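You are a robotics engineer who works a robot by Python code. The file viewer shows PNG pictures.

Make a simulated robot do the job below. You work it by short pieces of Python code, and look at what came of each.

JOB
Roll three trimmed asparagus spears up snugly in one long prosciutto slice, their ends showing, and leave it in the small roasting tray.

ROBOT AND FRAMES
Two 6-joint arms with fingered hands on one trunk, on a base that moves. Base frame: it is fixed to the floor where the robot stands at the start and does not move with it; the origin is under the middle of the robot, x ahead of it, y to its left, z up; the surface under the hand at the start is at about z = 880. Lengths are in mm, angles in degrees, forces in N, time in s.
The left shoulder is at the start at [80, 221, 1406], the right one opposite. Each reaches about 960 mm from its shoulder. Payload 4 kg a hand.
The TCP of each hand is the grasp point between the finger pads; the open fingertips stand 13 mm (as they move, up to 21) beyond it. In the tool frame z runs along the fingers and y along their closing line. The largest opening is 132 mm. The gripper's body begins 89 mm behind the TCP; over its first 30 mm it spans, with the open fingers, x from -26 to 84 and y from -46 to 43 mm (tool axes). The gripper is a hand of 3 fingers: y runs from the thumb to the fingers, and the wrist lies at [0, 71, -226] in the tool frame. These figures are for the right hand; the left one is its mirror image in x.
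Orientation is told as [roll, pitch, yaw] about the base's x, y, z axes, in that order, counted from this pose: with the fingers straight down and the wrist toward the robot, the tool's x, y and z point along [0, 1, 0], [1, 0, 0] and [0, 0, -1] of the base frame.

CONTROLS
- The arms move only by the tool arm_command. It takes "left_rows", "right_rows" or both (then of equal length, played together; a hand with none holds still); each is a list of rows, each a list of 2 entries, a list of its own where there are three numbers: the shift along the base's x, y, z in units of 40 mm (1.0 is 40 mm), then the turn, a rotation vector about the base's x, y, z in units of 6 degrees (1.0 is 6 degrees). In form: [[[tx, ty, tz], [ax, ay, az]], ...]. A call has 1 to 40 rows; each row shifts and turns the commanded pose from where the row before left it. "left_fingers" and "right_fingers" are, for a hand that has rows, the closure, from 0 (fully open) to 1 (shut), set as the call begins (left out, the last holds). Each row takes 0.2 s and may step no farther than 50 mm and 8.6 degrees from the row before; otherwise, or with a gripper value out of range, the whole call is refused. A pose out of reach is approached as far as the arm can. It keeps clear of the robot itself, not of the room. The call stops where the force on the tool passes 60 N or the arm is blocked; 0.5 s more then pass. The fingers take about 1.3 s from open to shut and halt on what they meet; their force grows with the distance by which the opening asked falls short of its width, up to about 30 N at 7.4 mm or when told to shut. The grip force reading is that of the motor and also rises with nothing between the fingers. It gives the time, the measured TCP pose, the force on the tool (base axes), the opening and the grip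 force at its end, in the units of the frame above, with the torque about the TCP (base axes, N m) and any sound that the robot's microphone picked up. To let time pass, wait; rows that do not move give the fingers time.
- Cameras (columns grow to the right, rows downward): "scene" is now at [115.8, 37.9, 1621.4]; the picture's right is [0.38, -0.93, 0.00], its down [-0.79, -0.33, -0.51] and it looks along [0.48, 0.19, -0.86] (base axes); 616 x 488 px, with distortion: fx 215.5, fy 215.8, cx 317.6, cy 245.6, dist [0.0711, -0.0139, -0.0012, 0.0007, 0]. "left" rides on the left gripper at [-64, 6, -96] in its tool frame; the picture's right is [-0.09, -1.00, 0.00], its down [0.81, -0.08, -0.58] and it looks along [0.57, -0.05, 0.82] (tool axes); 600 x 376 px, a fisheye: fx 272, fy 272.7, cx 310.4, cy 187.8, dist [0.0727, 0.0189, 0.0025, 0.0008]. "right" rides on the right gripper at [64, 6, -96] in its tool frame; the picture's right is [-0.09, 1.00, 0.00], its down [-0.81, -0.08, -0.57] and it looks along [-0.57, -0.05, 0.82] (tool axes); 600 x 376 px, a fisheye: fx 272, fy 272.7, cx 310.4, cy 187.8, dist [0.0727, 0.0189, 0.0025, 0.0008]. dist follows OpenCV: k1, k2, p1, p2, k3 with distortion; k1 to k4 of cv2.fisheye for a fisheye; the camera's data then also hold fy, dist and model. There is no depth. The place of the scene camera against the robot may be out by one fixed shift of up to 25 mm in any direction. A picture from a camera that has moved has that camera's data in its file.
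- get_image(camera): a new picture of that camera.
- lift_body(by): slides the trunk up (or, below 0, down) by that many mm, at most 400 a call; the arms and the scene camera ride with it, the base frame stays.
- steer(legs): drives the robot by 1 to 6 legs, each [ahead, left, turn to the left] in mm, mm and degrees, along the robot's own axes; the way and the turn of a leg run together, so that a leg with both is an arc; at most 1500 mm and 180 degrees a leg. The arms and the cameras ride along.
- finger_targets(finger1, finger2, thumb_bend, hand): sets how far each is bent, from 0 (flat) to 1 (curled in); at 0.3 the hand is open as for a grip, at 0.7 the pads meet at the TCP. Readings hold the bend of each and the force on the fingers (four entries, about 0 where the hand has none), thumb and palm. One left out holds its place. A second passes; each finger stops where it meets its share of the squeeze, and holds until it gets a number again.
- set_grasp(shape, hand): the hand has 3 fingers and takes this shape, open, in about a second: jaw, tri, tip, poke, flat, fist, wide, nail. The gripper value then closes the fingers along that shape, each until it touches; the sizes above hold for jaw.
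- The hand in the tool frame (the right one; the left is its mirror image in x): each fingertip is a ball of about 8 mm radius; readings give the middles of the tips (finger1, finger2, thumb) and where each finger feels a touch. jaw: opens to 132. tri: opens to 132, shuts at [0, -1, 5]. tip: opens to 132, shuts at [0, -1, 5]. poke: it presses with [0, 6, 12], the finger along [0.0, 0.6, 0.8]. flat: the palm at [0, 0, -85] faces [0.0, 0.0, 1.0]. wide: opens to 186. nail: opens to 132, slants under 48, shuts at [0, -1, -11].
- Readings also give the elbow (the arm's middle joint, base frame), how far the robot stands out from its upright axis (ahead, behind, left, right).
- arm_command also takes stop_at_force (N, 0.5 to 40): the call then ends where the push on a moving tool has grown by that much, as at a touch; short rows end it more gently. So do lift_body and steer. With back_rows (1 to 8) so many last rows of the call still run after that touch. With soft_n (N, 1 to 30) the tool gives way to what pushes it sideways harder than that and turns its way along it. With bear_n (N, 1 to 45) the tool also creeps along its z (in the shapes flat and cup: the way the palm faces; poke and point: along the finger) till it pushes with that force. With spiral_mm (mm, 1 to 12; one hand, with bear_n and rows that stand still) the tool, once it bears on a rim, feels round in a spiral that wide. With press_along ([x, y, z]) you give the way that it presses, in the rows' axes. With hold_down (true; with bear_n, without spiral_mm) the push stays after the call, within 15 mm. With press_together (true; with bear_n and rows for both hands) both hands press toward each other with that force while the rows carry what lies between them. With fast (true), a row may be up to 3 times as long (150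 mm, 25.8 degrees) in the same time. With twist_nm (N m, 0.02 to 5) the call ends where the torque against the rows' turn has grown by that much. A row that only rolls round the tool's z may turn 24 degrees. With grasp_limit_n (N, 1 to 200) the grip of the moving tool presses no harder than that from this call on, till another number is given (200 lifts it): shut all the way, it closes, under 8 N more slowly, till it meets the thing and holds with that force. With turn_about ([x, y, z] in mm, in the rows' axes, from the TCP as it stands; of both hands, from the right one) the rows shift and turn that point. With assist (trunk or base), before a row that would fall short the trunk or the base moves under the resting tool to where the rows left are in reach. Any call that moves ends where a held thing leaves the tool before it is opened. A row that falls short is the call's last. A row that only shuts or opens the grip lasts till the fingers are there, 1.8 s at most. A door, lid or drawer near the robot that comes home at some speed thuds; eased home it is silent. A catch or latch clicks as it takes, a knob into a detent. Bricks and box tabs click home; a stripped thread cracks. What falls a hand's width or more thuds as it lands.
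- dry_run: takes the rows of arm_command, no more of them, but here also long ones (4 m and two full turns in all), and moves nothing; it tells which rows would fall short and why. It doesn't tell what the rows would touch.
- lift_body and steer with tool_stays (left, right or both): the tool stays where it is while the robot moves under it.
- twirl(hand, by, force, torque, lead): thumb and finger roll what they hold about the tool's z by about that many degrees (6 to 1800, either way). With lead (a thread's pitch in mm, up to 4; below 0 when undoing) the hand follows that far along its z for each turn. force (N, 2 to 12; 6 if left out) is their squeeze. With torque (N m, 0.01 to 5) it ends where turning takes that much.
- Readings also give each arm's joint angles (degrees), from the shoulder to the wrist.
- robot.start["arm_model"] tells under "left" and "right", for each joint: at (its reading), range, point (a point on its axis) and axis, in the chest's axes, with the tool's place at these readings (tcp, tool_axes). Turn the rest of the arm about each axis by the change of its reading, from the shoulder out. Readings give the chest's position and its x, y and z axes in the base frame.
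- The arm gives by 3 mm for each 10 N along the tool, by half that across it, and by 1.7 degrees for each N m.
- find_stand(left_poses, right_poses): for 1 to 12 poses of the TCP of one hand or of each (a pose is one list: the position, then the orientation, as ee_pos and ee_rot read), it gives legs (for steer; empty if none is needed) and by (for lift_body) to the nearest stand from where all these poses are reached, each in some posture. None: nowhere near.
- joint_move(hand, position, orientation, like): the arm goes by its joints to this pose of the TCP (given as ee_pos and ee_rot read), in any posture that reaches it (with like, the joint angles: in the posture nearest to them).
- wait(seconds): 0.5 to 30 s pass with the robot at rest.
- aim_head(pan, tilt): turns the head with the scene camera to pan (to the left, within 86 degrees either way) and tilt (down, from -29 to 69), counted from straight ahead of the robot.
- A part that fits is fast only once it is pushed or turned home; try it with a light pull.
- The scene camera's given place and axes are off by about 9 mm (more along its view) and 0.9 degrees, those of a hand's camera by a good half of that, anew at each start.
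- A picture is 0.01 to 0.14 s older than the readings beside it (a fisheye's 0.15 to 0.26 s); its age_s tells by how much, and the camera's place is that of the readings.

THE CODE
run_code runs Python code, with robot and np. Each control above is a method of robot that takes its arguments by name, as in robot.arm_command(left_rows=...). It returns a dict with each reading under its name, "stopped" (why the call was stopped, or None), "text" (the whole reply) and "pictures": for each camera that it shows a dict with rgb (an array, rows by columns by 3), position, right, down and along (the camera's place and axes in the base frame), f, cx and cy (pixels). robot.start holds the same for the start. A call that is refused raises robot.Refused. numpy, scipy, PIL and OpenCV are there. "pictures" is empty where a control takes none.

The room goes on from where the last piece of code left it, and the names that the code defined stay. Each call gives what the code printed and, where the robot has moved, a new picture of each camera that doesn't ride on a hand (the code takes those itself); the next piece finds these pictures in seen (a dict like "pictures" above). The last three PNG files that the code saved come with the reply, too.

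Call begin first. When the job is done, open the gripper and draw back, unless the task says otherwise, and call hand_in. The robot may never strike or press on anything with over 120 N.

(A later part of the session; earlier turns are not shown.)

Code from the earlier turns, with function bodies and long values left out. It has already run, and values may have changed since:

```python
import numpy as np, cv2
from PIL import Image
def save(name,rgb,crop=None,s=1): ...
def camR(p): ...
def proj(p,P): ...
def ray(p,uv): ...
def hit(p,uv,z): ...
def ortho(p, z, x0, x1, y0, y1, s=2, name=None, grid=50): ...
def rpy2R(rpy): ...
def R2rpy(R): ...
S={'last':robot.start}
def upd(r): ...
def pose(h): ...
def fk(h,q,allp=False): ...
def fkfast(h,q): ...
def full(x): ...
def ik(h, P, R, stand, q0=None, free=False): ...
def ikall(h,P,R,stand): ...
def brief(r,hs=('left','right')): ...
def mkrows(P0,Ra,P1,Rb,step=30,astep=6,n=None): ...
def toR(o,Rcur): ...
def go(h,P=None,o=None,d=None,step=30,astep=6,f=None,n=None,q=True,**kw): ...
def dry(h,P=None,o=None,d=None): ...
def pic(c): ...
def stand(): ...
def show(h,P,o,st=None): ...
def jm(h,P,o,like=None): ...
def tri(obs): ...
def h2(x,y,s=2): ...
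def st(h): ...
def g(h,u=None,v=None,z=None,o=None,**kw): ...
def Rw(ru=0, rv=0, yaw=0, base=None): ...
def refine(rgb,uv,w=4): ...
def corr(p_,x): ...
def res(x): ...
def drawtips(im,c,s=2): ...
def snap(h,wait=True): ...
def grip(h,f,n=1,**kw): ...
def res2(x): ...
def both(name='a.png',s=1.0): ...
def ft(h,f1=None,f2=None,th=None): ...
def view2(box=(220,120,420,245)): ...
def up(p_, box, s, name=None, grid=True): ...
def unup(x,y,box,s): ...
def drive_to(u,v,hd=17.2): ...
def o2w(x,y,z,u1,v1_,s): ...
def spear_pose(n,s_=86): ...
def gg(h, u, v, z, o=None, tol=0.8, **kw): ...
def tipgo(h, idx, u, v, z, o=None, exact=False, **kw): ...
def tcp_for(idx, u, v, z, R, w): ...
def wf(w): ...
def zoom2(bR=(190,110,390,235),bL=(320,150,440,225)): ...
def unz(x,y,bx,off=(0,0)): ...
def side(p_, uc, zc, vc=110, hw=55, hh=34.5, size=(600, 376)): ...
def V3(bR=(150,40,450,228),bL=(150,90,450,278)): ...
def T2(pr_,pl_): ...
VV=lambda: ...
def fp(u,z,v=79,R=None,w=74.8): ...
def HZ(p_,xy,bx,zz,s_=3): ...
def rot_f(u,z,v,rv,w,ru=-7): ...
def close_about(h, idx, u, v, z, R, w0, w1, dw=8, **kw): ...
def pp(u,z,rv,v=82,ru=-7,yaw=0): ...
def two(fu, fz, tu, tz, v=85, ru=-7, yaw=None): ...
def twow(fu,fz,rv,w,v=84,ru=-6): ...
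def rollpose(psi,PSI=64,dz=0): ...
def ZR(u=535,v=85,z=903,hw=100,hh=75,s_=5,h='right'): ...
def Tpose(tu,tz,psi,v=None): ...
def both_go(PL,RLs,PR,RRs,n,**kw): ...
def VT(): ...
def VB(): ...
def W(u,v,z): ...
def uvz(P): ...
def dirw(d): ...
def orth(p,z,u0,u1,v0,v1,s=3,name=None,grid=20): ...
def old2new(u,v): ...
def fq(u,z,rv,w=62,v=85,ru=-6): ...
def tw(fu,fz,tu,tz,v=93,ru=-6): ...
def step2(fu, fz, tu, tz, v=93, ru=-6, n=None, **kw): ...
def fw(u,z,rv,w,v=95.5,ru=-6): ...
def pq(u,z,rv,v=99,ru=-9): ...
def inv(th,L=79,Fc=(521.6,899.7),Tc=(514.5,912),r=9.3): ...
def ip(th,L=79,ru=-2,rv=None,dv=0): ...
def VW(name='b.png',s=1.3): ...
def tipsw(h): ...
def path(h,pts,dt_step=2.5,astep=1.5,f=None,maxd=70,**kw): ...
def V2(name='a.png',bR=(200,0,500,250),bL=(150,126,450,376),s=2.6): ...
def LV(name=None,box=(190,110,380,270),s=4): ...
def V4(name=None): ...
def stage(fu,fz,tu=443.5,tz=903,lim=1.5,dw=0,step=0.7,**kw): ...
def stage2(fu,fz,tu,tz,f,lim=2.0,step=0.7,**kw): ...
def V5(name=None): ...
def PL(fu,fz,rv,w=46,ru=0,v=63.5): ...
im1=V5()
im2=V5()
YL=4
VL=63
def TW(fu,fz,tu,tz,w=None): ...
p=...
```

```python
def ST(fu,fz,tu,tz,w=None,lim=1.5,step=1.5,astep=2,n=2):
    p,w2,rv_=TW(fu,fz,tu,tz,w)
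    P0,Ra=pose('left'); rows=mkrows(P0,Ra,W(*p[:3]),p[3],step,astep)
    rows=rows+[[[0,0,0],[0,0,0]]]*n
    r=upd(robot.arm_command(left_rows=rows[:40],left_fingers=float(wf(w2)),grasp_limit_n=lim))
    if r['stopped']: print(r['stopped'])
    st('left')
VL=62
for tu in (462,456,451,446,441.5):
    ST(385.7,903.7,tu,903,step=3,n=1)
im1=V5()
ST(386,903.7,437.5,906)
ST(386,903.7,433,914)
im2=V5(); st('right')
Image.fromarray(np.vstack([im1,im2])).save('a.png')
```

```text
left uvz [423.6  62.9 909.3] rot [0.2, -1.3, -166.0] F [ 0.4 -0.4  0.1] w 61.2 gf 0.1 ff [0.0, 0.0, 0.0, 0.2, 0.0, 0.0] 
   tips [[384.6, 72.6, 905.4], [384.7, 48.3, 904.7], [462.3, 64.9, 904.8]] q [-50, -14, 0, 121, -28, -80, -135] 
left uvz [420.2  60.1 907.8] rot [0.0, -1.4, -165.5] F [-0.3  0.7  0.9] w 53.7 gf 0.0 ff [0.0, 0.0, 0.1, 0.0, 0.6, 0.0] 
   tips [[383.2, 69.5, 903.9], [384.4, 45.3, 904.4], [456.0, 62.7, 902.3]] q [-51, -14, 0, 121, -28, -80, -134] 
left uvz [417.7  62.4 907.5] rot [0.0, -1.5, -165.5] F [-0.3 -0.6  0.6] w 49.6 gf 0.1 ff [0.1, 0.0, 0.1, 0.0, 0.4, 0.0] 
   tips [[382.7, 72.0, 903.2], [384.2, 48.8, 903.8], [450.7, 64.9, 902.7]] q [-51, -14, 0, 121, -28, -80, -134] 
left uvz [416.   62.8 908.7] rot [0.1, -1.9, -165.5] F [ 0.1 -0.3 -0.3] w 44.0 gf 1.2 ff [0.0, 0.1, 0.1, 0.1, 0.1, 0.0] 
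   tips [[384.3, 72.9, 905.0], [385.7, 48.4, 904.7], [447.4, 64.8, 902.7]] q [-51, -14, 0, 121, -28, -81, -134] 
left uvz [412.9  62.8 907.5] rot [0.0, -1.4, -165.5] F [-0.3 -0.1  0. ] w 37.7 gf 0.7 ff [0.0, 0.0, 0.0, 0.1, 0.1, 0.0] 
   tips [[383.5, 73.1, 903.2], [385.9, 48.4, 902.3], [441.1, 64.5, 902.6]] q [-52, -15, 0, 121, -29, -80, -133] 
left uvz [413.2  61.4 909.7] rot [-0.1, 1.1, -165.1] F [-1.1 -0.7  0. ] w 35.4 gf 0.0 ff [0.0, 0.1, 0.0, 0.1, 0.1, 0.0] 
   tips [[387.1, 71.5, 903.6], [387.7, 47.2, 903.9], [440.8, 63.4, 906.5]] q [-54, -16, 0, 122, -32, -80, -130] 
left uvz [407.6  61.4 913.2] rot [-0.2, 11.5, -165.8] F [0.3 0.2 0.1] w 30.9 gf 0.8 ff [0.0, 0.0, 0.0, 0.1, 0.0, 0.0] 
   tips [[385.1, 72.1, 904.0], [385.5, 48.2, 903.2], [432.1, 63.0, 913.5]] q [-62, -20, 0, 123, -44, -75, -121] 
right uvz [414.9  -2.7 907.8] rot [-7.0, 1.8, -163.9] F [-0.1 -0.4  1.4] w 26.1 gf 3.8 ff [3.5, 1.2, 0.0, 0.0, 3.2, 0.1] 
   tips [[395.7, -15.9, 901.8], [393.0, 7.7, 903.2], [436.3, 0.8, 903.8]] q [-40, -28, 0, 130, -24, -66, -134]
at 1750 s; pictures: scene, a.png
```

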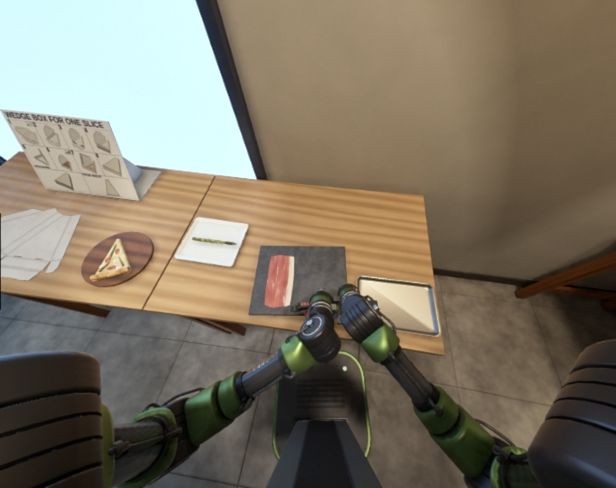

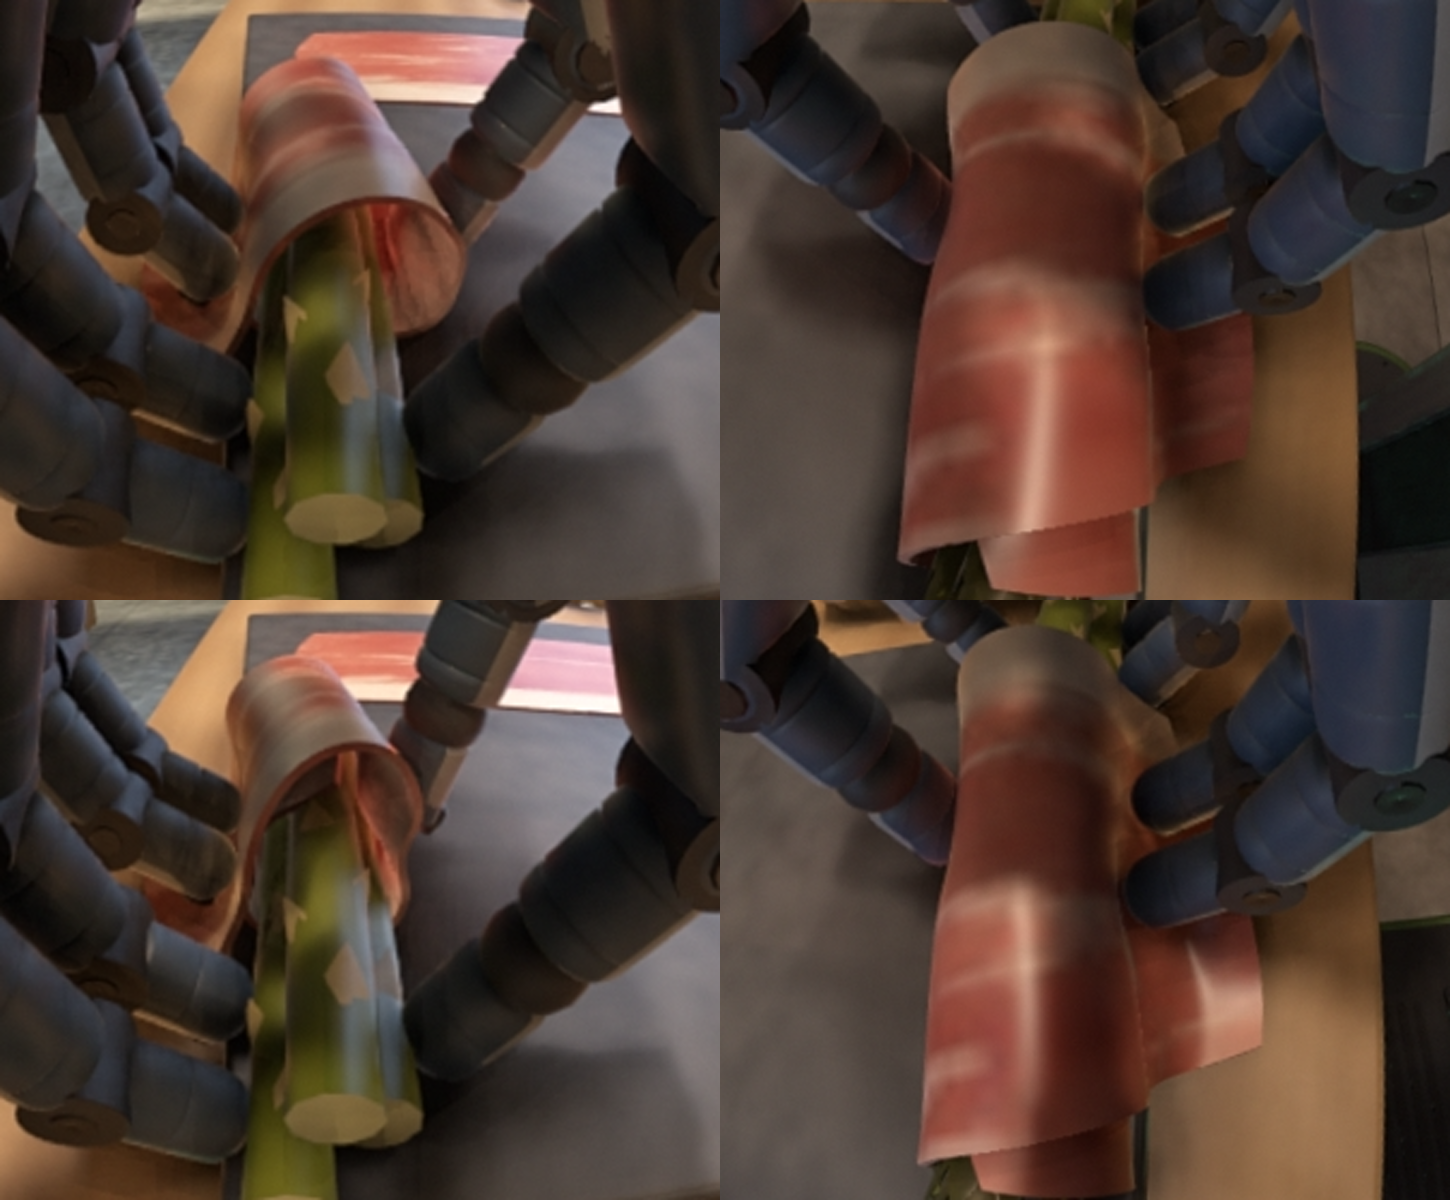

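```python
def STT(fu,fz,tu,tz,lim=1.5,step=2.5,astep=2,n=1):
    ST(fu,fz,tu,tz,None,lim,step,astep,n)
STT(381,903,432,913)
STT(376,902,432,913)
im1=V5()
STT(369,902,432,913)
im2=V5(); st('right')
Image.fromarray(np.vstack([im1,im2])).save('a.png')
```

```text
left uvz [404.9  61.  910.4] rot [0.0, 9.9, -165.6] F [-0.6  0.  -0.3] w 35.4 gf 0.1 ff [0.1, 0.1, 0.1, 0.0, 0.0, 0.0] 
   tips [[380.2, 71.1, 901.0], [380.6, 47.2, 901.3], [432.2, 62.6, 910.9]] q [-61, -20, 0, 123, -42, -76, -122] 
left uvz [402.8  63.2 913.1] rot [0.0, 9.9, -165.6] F [ 0.1 -0.   0.1] w 40.0 gf 0.1 ff [0.0, 0.0, 0.0, 0.1, 0.1, 0.0] 
   tips [[374.3, 73.3, 902.9], [377.0, 49.7, 902.5], [432.0, 64.7, 914.2]] q [-61, -20, 0, 124, -42, -76, -122] 
left uvz [399.   61.3 912.6] rot [-0.1, 9.1, -165.3] F [ 0.2 -0.1  0.3] w 46.6 gf 0.1 ff [0.0, 0.1, 0.0, 0.0, 0.1, 0.0] 
   tips [[368.2, 70.5, 902.8], [368.9, 47.6, 901.5], [432.2, 64.8, 913.5]] q [-61, -20, 0, 124, -42, -77, -122] 
right uvz [414.9  -2.7 907.7] rot [-7.0, 1.9, -163.8] F [-1.4  0.4  2. ] w 26.9 gf 3.8 ff [3.4, 1.3, 0.0, 0.1, 2.9, 0.0] 
   tips [[395.7, -15.9, 901.7], [392.9, 7.6, 903.1], [436.3, 0.8, 903.7]] q [-40, -28, 0, 130, -24, -66, -134]
at 1757 s; pictures: scene, a.png
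```

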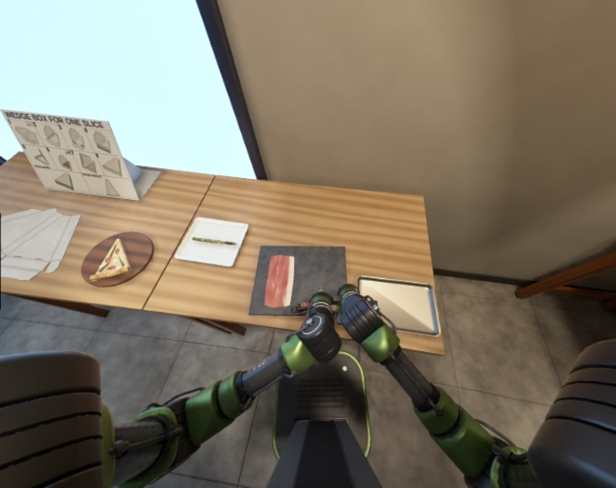

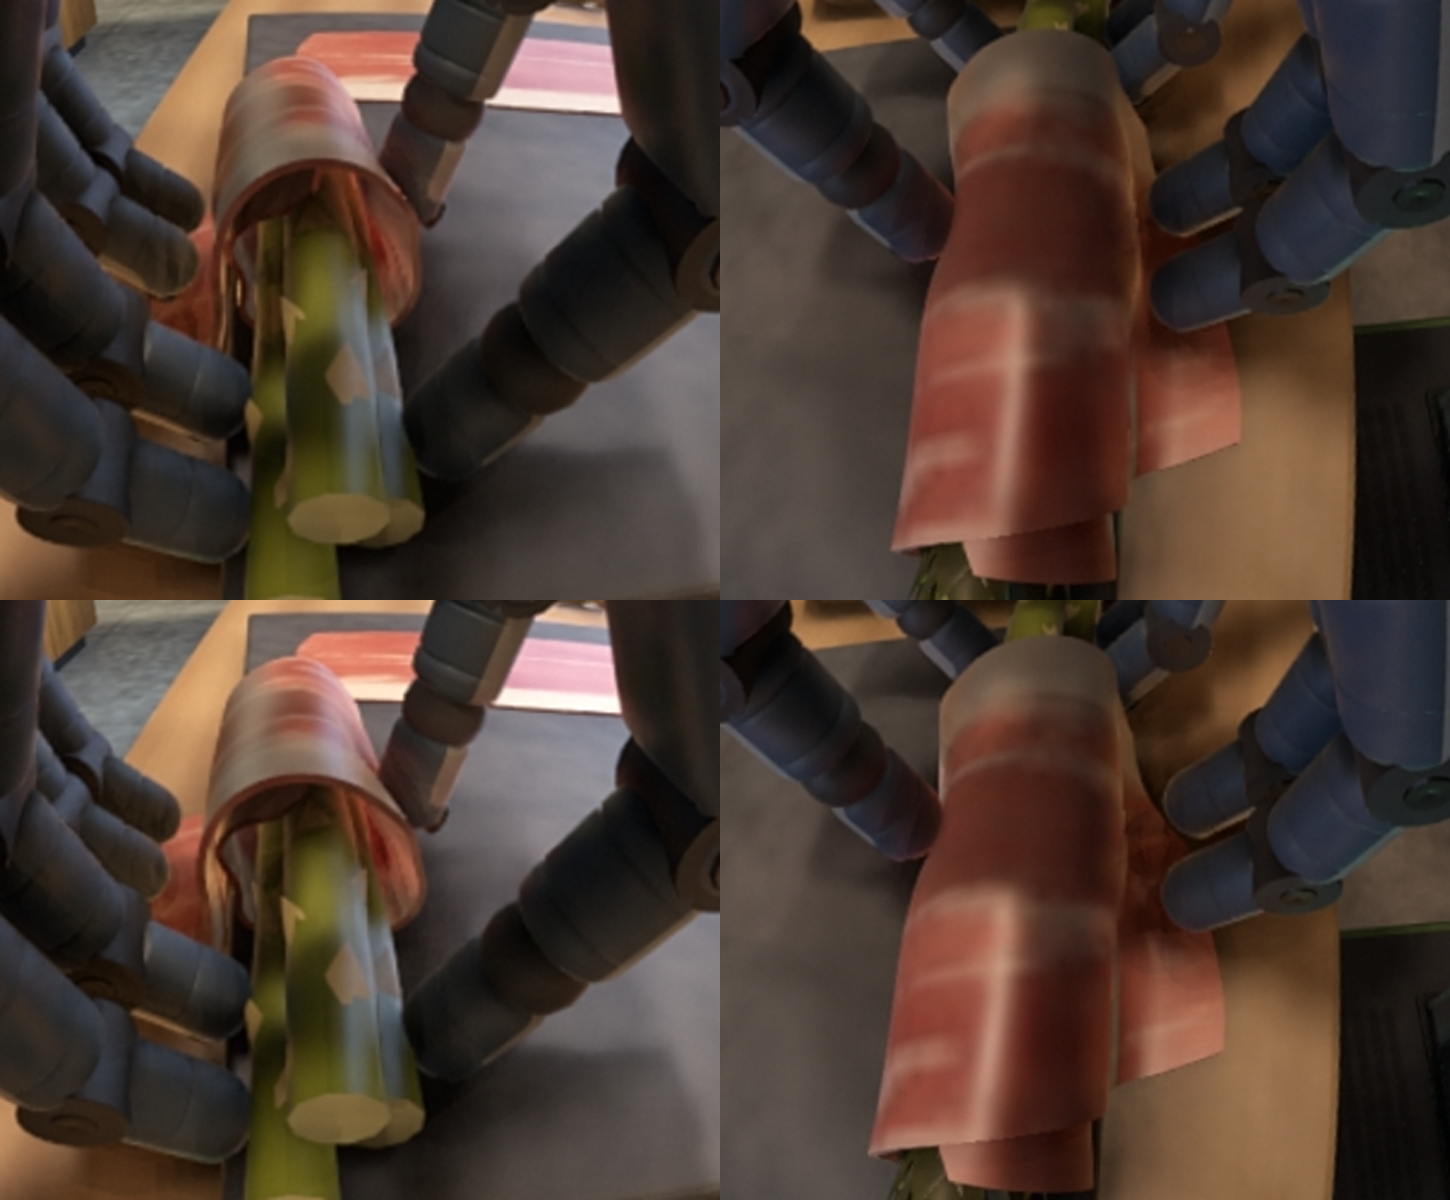

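```python
ST(372,903,446,908,step=2)
ST(378,903.5,456,905,step=2)
im1=V5()
ST(386,903.5,464,904,step=1.5)
upd(robot.wait(seconds=1.5))
im2=V5(); st('right')
Image.fromarray(np.vstack([im1,im2])).save('a.png')
```

```text
left uvz [410.   62.5 909.1] rot [0.1, 3.4, -165.5] F [ 0.6  0.6 -0.6] w 56.8 gf 0.0 ff [0.0, 0.0, 0.1, 0.1, 0.1, 0.0] 
   tips [[372.6, 71.8, 902.0], [375.2, 48.6, 901.9], [447.9, 64.9, 907.0]] q [-55, -17, 0, 123, -34, -78, -128] 
left uvz [415.8  62.3 910.3] rot [-0.1, 0.1, -165.3] F [ 0.6  0.7 -0.3] w 60.6 gf 0.0 ff [0.0, 0.0, 0.0, 0.0, 0.0, 0.0] 
   tips [[376.9, 71.6, 904.8], [377.6, 47.8, 904.9], [454.6, 65.8, 906.5]] q [-52, -15, 0, 122, -30, -80, -132] 
left uvz [426.3  62.  907.9] rot [-0.2, -0.4, -165.9] F [-1.7 -0.4  1.3] w 61.7 gf 0.0 ff [0.0, 0.0, 0.0, 0.1, 0.0, 0.0] 
   tips [[386.6, 71.3, 902.8], [387.9, 47.9, 902.8], [465.1, 65.1, 903.7]] q [-51, -14, 0, 120, -29, -79, -134] 
right uvz [415.   -2.8 907.8] rot [-7.0, 1.8, -163.9] F [-0.3  0.4  0.6] w 26.5 gf 4.3 ff [3.7, 1.1, 0.0, 0.0, 3.5, 0.1] 
   tips [[395.8, -16.0, 901.8], [393.0, 7.6, 903.2], [436.4, 0.7, 903.8]] q [-40, -28, 0, 130, -24, -66, -134]
at 1769 s; pictures: scene, a.png
```

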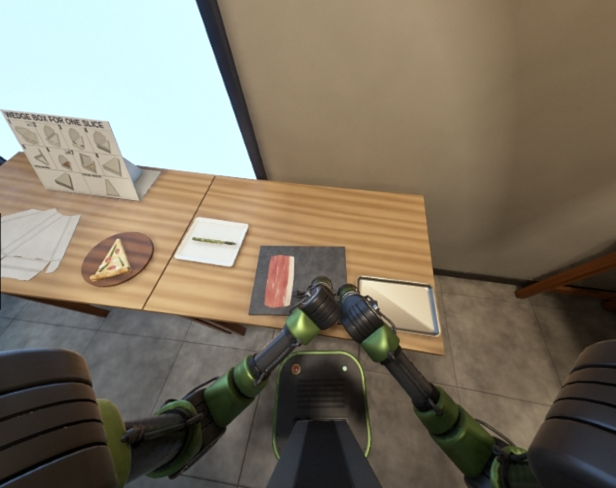

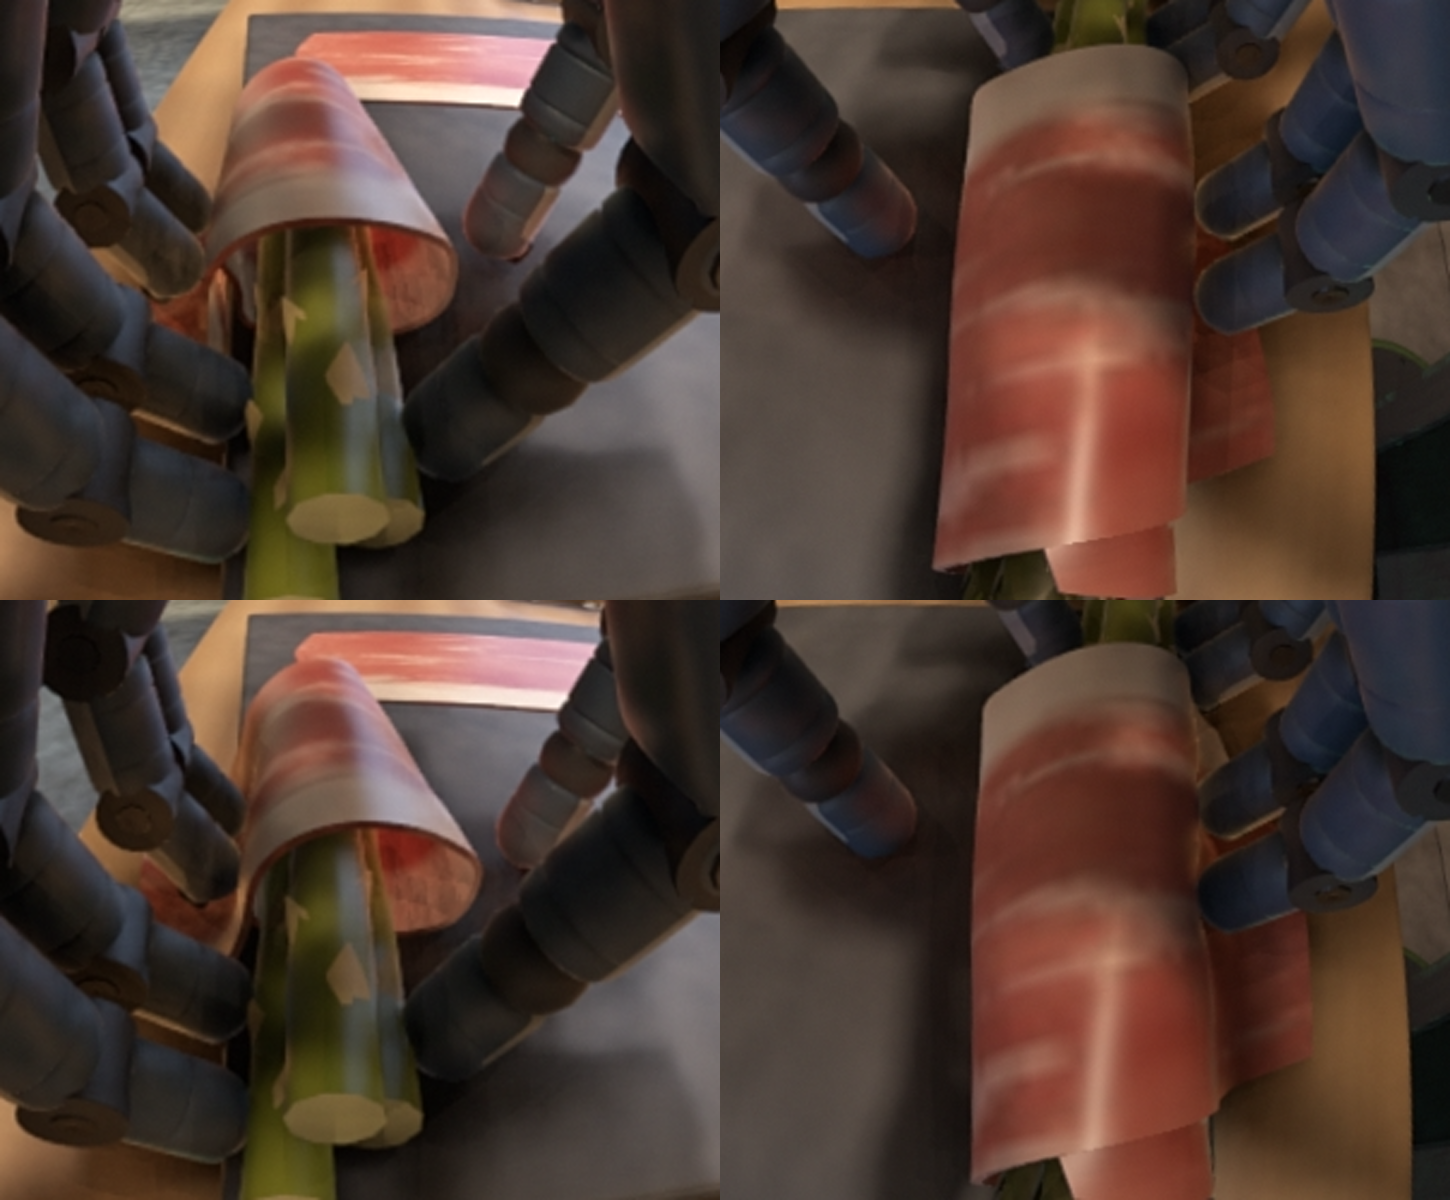

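```python
for th in [(458,903),(452,903.3),(447.5,906),(443.5,910)]:
    ST(386,903.7,*th,step=2.5,astep=3,n=1)
im1=V5()
for th in [(439,914.5),(434.5,919.5)]:
    ST(386,903.7,*th,step=2.5,astep=3,n=1)
im2=V5(); st('right')
Image.fromarray(np.vstack([im1,im2])).save('a.png')
```

```text
left uvz [421.2  60.8 907.5] rot [0.5, -1.3, -165.6] F [-0.6  1.   0.3] w 55.9 gf 0.0 ff [0.0, 0.0, 0.0, 0.0, 0.0, 0.0] 
   tips [[384.2, 69.7, 902.4], [386.6, 46.0, 902.7], [457.6, 63.4, 902.3]] q [-51, -14, 0, 121, -28, -80, -134] 
left uvz [418.3  62.1 907.8] rot [-0.1, -1.4, -165.5] F [ 0.4 -0.3  0.5] w 50.2 gf 0.0 ff [0.1, 0.0, 0.1, 0.1, 0.0, 0.1] 
   tips [[382.7, 71.9, 902.7], [385.2, 48.0, 903.0], [451.6, 63.6, 902.2]] q [-51, -14, 0, 121, -28, -80, -134] 
left uvz [417.8  63.  911.3] rot [-0.2, 1.5, -165.4] F [-1.4 -0.2  0.4] w 44.2 gf 0.9 ff [0.0, 0.0, 0.0, 0.1, 0.0, 0.0] 
   tips [[385.5, 73.5, 904.7], [388.2, 49.7, 904.1], [449.0, 65.1, 908.1]] q [-53, -15, 0, 122, -32, -79, -131] 
left uvz [413.8  61.9 909.3] rot [0.0, 5.3, -165.4] F [-0.9  0.2  0.4] w 39.4 gf 1.5 ff [0.0, 0.0, 0.0, 0.0, 0.0, 0.0] 
   tips [[385.5, 71.1, 901.6], [387.0, 47.9, 902.0], [441.9, 63.7, 908.1]] q [-56, -17, 0, 122, -36, -77, -127] 
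left uvz [410.1  61.  913.7] rot [0.1, 10.4, -165.4] F [-0.4  1.1 -0.3] w 36.4 gf 0.9 ff [0.0, 0.0, 0.1, 0.0, 0.0, 0.1] 
   tips [[384.4, 71.4, 903.8], [386.8, 47.0, 904.3], [437.4, 62.9, 914.2]] q [-60, -19, 0, 123, -42, -76, -122] 
left uvz [409.2  61.8 915.8] rot [-0.3, 16.7, -165.8] F [-1.1 -0.9  0.1] w 33.6 gf 0.6 ff [0.0, 0.0, 0.0, 0.0, 0.0, 0.0] 
   tips [[385.7, 71.9, 903.9], [387.8, 48.7, 903.6], [434.8, 63.5, 918.7]] q [-65, -22, 0, 123, -50, -74, -116] 
right uvz [414.9  -2.7 907.8] rot [-7.0, 1.9, -163.9] F [ 0.1 -0.7  0.4] w 26.0 gf 4.4 ff [3.4, 1.1, 0.0, 0.1, 3.4, 0.1] 
   tips [[395.7, -15.9, 901.8], [393.0, 7.7, 903.2], [436.3, 0.8, 903.8]] q [-40, -28, 0, 130, -24, -66, -134]
at 1781 s; pictures: scene, a.png
```

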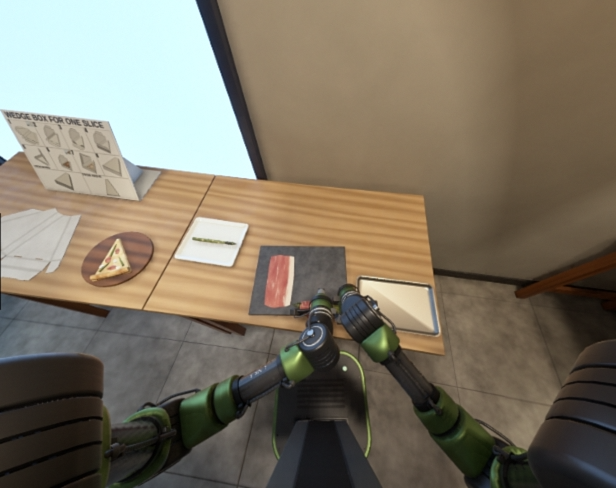

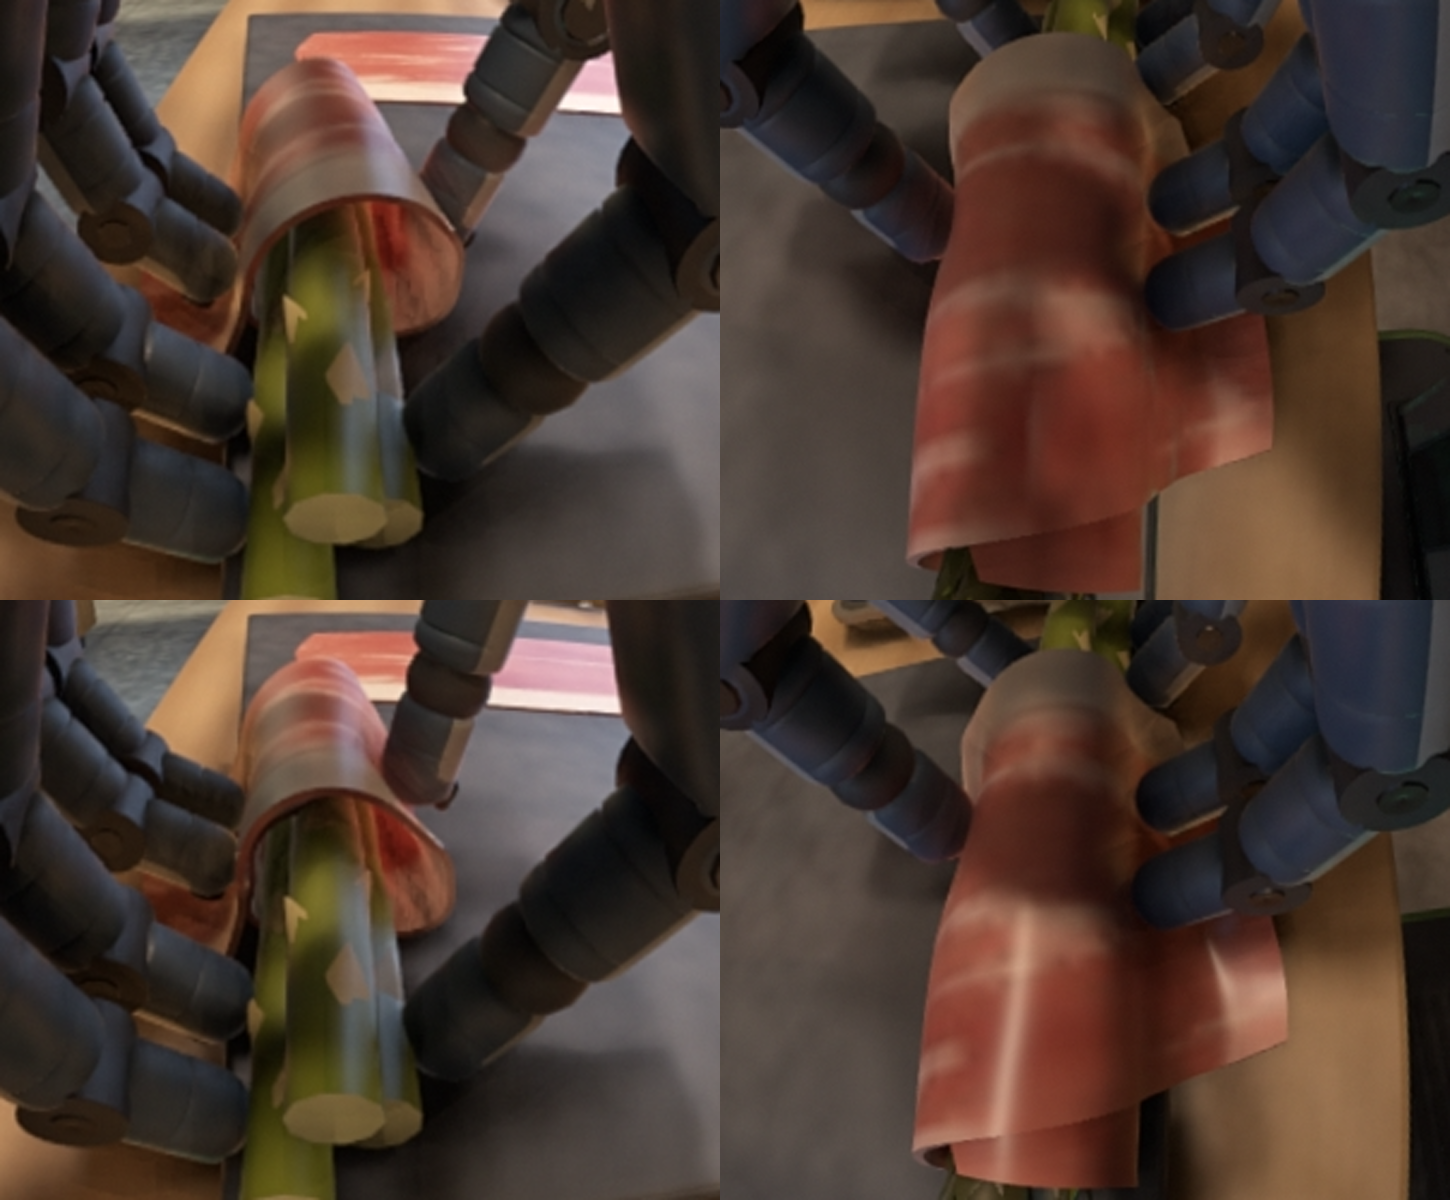

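```python
ST(381,904.5,452,917,step=2)
ST(374,912,452,921,step=2)
path('left',[PL(362,935,0,66,v=80)],dt_step=3,f=wf(66))
RLo=Rw(-32,0,4)
dry('left',W(400,112,938),RLo)
```

```text
left uvz [414.1  62.4 915.5] rot [0.1, 9.5, -165.3] F [-0.  -0.2  1. ] w 55.7 gf 0.0 ff [0.0, 0.0, 0.1, 0.1, 0.0, 0.1] 
   tips [[378.5, 72.0, 903.6], [380.8, 47.9, 904.0], [451.0, 64.7, 917.8]] q [-59, -19, 0, 123, -41, -75, -124] 
left uvz [413.4  60.6 919.8] rot [-0.2, 5.9, -165.6] F [ 0.2  0.4 -1.4] w 61.5 gf 0.2 ff [0.0, 0.0, 0.0, 0.0, 0.0, 0.0] 
   tips [[373.9, 70.1, 910.2], [376.2, 45.8, 910.6], [454.0, 63.1, 919.9]] q [-57, -17, 0, 124, -36, -78, -128] 
left uvz [404.3  84.1 940. ] rot [0.1, 0.2, -165.5] F [ 0.3 -0.1  0.5] w 65.2 gf 0.1 ff [0.0, 0.0, 0.0, 0.0, 0.1, 0.0] 
   tips [[363.6, 93.2, 933.1], [363.7, 69.7, 934.6], [446.0, 86.7, 936.6]] q [-51, -18, 0, 129, -29, -83, -136] 
every row is in reach
left fingertips at the last pose, as now bent (base frame): [[305.0, 245.0, 928.0], [309.0, 225.0, 941.0], [387.0, 257.0, 935.0]]
at 1788 s; pictures: scene
```

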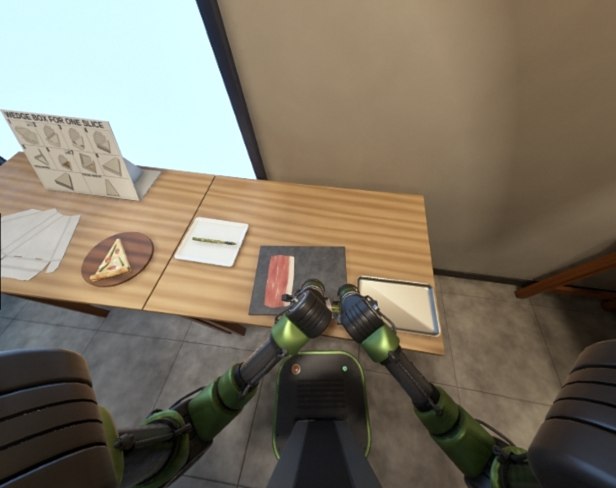

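```python
RLo=Rw(-42,0,4)
dry('left',W(398,130,942),RLo)
path('left',[(398,130,944,RLo)],dt_step=5,astep=3,f=wf(90))
b=snap('left'); S['L']=b; a=snap('right',False); S['R']=a
Image.fromarray(np.hstack([up(b,(230,130,410,300),5),cv2.resize(up(a,(170,50,380,220),1),(1050,850),interpolation=cv2.INTER_CUBIC)])).save('a.png')
print(uvz(b['position']))
```

```text
left hand would fall short: row 6 (row 6: joint 6 at its end (1 is at the shoulder); short by 3.0 mm and 3.0 degrees; another posture of the arm reaches the last pose; with assist the robot looks for a place from which the rows are in reach)
left fingertips at the last pose, as now bent (base frame): [[300.0, 260.0, 930.0], [304.0, 243.0, 947.0], [382.0, 273.0, 939.0]]
left uvz [398.5 125.6 943.6] rot [39.6, -0.3, -165.5] F [-0.2  0.4  0. ] w 90.7 gf 0.0 ff [0.1, 0.0, 0.1, 0.0, 0.1, 0.1] 
   tips [[344.6, 127.8, 931.3], [345.8, 109.5, 948.0], [451.8, 127.1, 940.0]] q [-4, -34, 0, 131, 35, -56, -173] 
[383.18825401 240.93002622 978.36610778]
at 1795 s; pictures: scene, a.png
```

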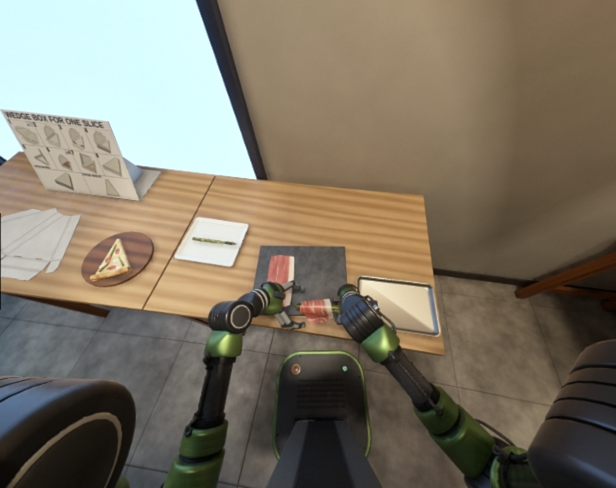

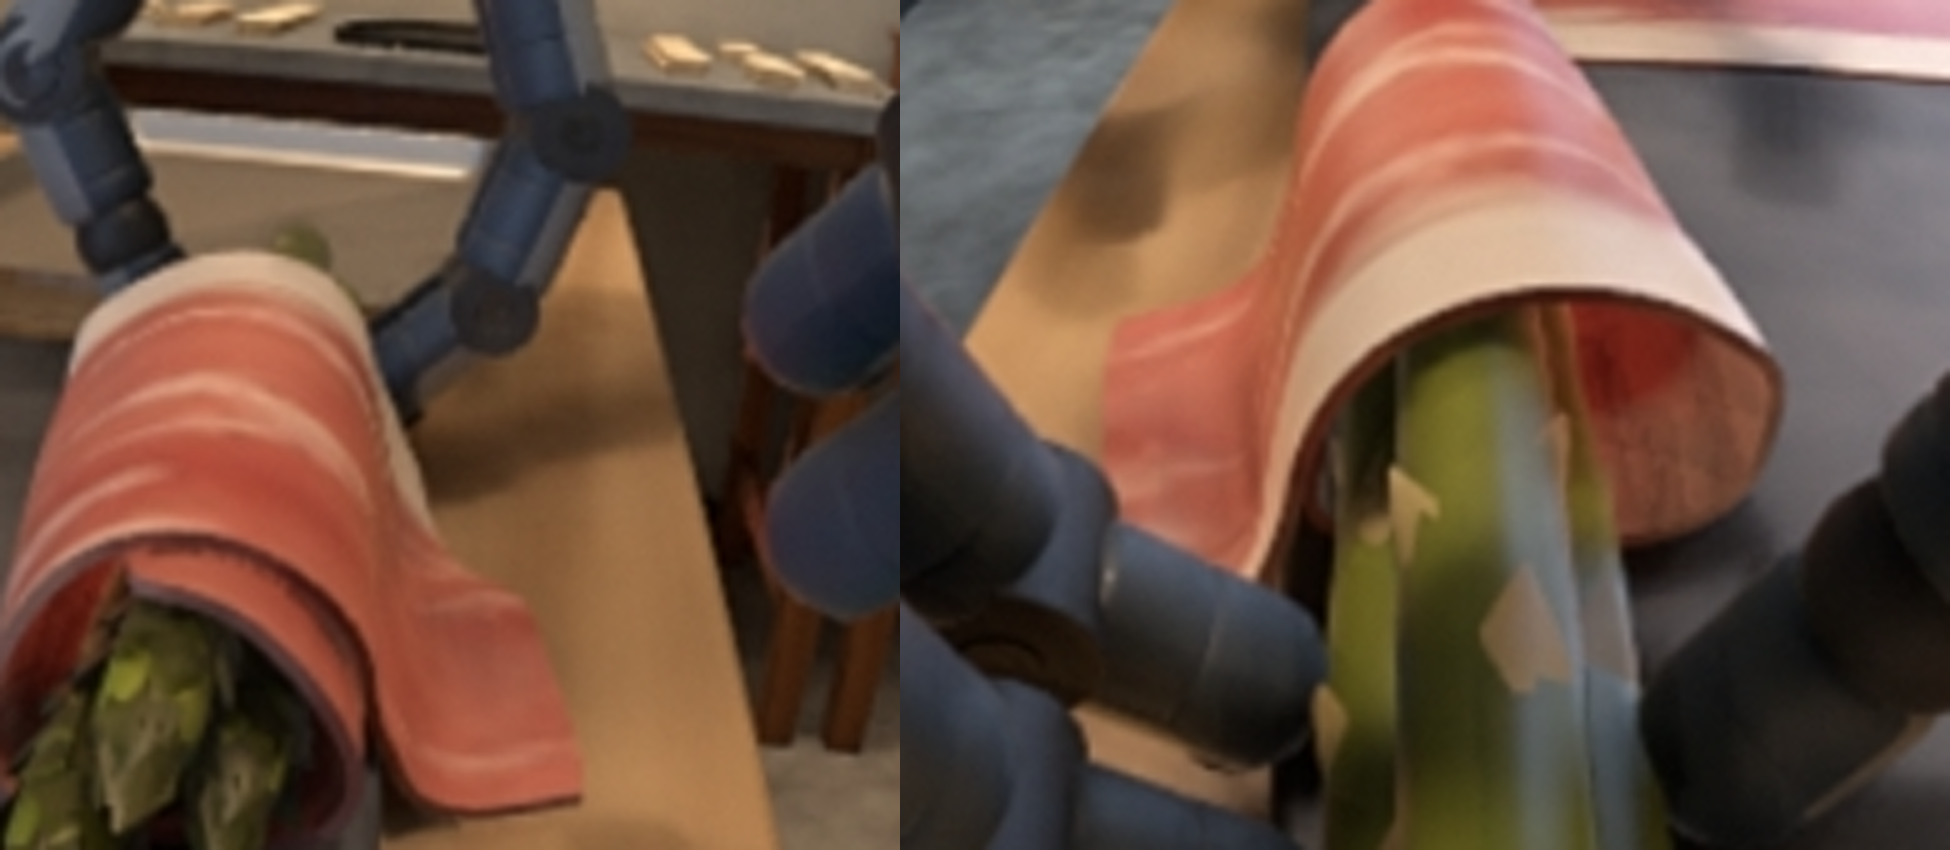

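```python
YL=4
path('left',[PL(360,935,0,80,v=80)],dt_step=5,astep=3,f=wf(80),maxd=80)
path('left',[PL(374,915,0,80,v=76),PL(377,900.5,-2,80,v=76)],dt_step=2,f=wf(80),stop_at_force=3)
path('left',[PL(385.5,900.5,-2,80,v=76)],dt_step=1.0,f=wf(80),grasp_limit_n=1.2)
im1=V5()
path('left',[PL(388,908.5,-1,80,v=76),PL(391.5,915,0,80,v=76),PL(394,920,0,80,v=76)],dt_step=1.2,f=wf(80),grasp_limit_n=1.2)
im2=V5(); st('right')
Image.fromarray(np.vstack([im1,im2])).save('a.png')
```

```text
left uvz [408.8  84.9 939.7] rot [0.0, 0.1, -165.2] F [0.8 0.7 0.4] w 81.5 gf 0.1 ff [0.1, 0.0, 0.1, 0.0, 0.0, 0.1] 
   tips [[359.6, 94.0, 933.8], [361.9, 69.3, 934.4], [458.3, 88.9, 935.6]] q [-50, -17, 0, 129, -29, -83, -136] 
left uvz [423.3  78.5 907.6] rot [0.2, 1.7, -165.7] F [-0.  -0.1 -0.3] w 81.5 gf 0.0 ff [0.0, 0.0, 0.1, 0.0, 0.0, 0.1] 
   tips [[374.3, 88.1, 900.3], [376.5, 63.4, 901.0], [473.0, 82.1, 904.9]] q [-50, -17, 0, 123, -30, -76, -134] 
left uvz [432.3  79.5 907.9] rot [-0.2, 2.1, -165.7] F [-1.6 -0.3  0.5] w 81.6 gf 0.0 ff [0.0, 0.0, 0.0, 0.0, 0.0, 0.0] 
   tips [[383.4, 89.1, 900.4], [384.6, 64.3, 900.6], [482.0, 83.1, 905.5]] q [-49, -16, 0, 122, -30, -76, -135] 
left uvz [442.6  80.6 925.7] rot [0.4, -0.1, -165.3] F [-0.5  0.4 -0.2] w 81.5 gf 0.1 ff [0.0, 0.0, 0.0, 0.1, 0.2, 0.1] 
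   tips [[393.9, 89.3, 919.9], [394.1, 64.3, 919.9], [492.1, 84.6, 921.4]] q [-46, -13, 0, 123, -26, -79, -139] 
right uvz [415.4  -2.8 907.8] rot [-7.1, 1.8, -164.0] F [-0.6  0.2  1.2] w 26.7 gf 4.3 ff [3.7, 1.1, 0.0, 0.0, 3.4, 0.0] 
   tips [[394.2, -15.8, 901.0], [393.5, 7.6, 903.3], [436.8, 0.7, 903.8]] q [-40, -28, 0, 130, -24, -66, -134]
at 1814 s; pictures: scene, a.png
```

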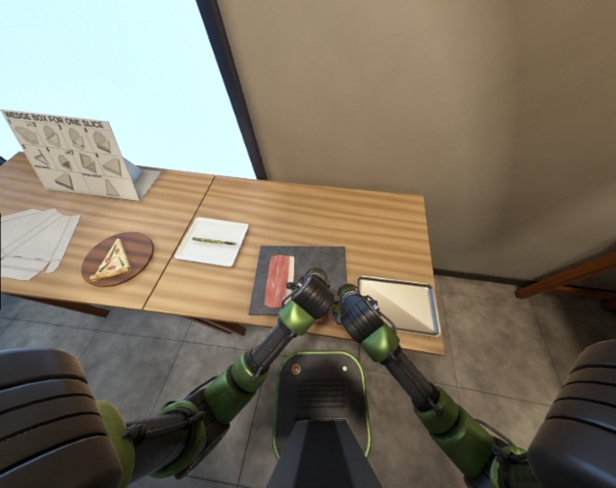

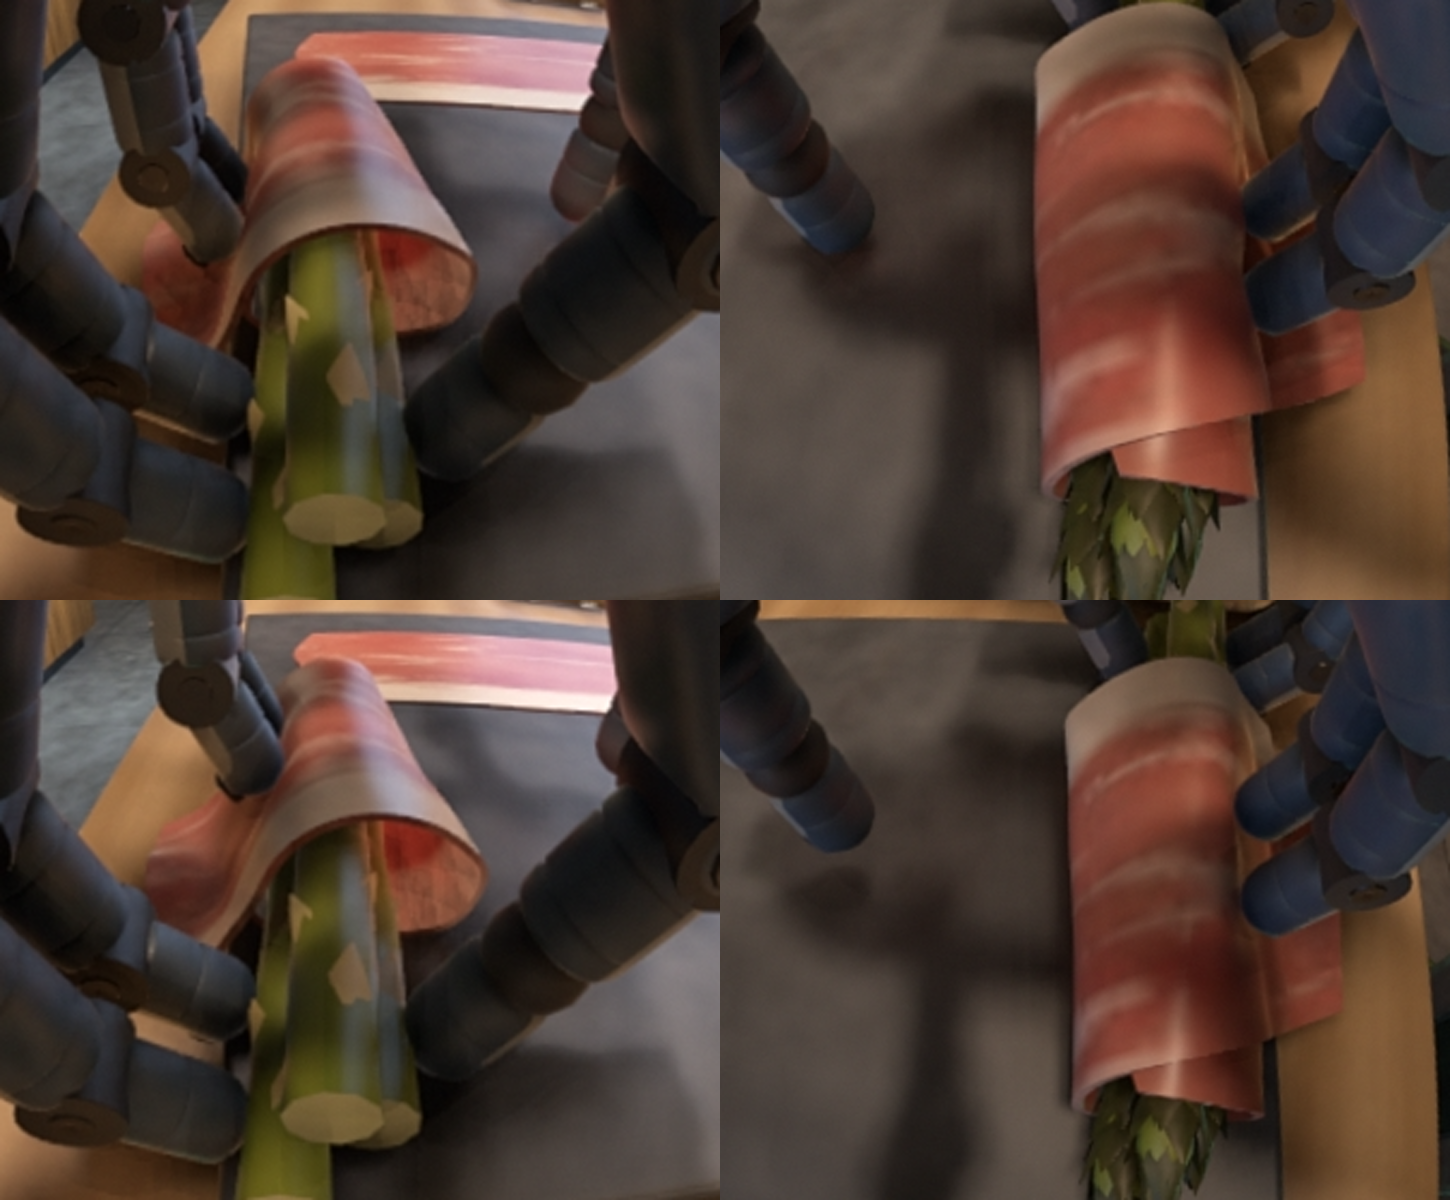

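```python
path('left',[PL(380,930,0,80,v=80)],dt_step=2,f=wf(80))
RLo=Rw(-30,0,2)
dry('left',W(420,140,948),RLo)
path('left',[(420,140,950,RLo)],dt_step=5,astep=3,f=wf(100))
def V6(name=None):
    a=snap('right'); b=snap('left',False); S['R'],S['L']=a,b
    im=np.hstack([up(a,(150,20,450,270),2.4),up(b,(190,130,440,330),3)])
    if name: Image.fromarray(im).save(name)
    return im
im1=V6()
RR=pose('right')[1]; c=uvz(pose('right')[0])
grip('right',0.9,n=3,grasp_limit_n=5.5)
RR=Rw(7,-1.8,7)
r=path('right',[(c[0]+18,c[1]+1,c[2],RR)],dt_step=1.5,f=0.9); print(r['stopped'])
im2=V6()
Image.fromarray(np.vstack([im1,im2])).save('a.png')
```

```text
left uvz [429.4  81.5 934.7] rot [-0.1, -0.1, -165.3] F [-0.5  0.5  0.7] w 81.3 gf 0.0 ff [0.0, 0.0, 0.0, 0.0, 0.2, 0.1] 
   tips [[380.7, 90.1, 929.0], [382.1, 65.9, 928.0], [479.0, 85.4, 930.4]] q [-48, -15, 0, 126, -27, -82, -138] 
every row is in reach
left fingertips at the last pose, as now bent (base frame): [[312.0, 277.0, 936.0], [316.0, 257.0, 948.0], [408.0, 289.0, 944.0]]
left uvz [420.4 141.  951.8] rot [29.9, 0.0, -167.4] F [-0.5 -0.3 -0.1] w 100.5 gf 0.0 ff [0.1, 0.1, 0.1, 0.0, 0.0, 0.1] 
   tips [[362.6, 146.1, 940.9], [363.1, 126.0, 952.8], [479.9, 141.8, 949.0]] q [-9, -28, 0, 133, 23, -61, -168] 
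right uvz [428.5  -1.1 908.4] rot [-7.1, 1.0, -163.2] F [-10.9   1.5   6. ] w 29.1 gf 5.9 ff [13.2, 2.9, 0.0, 0.0, 2.8, 0.1] 
   tips [[395.7, -16.6, 899.3], [406.7, 8.7, 904.9], [447.1, 0.8, 905.8]] q [-36, -26, 0, 129, -20, -66, -139] 
None
at 1829 s; pictures: scene, a.png
```

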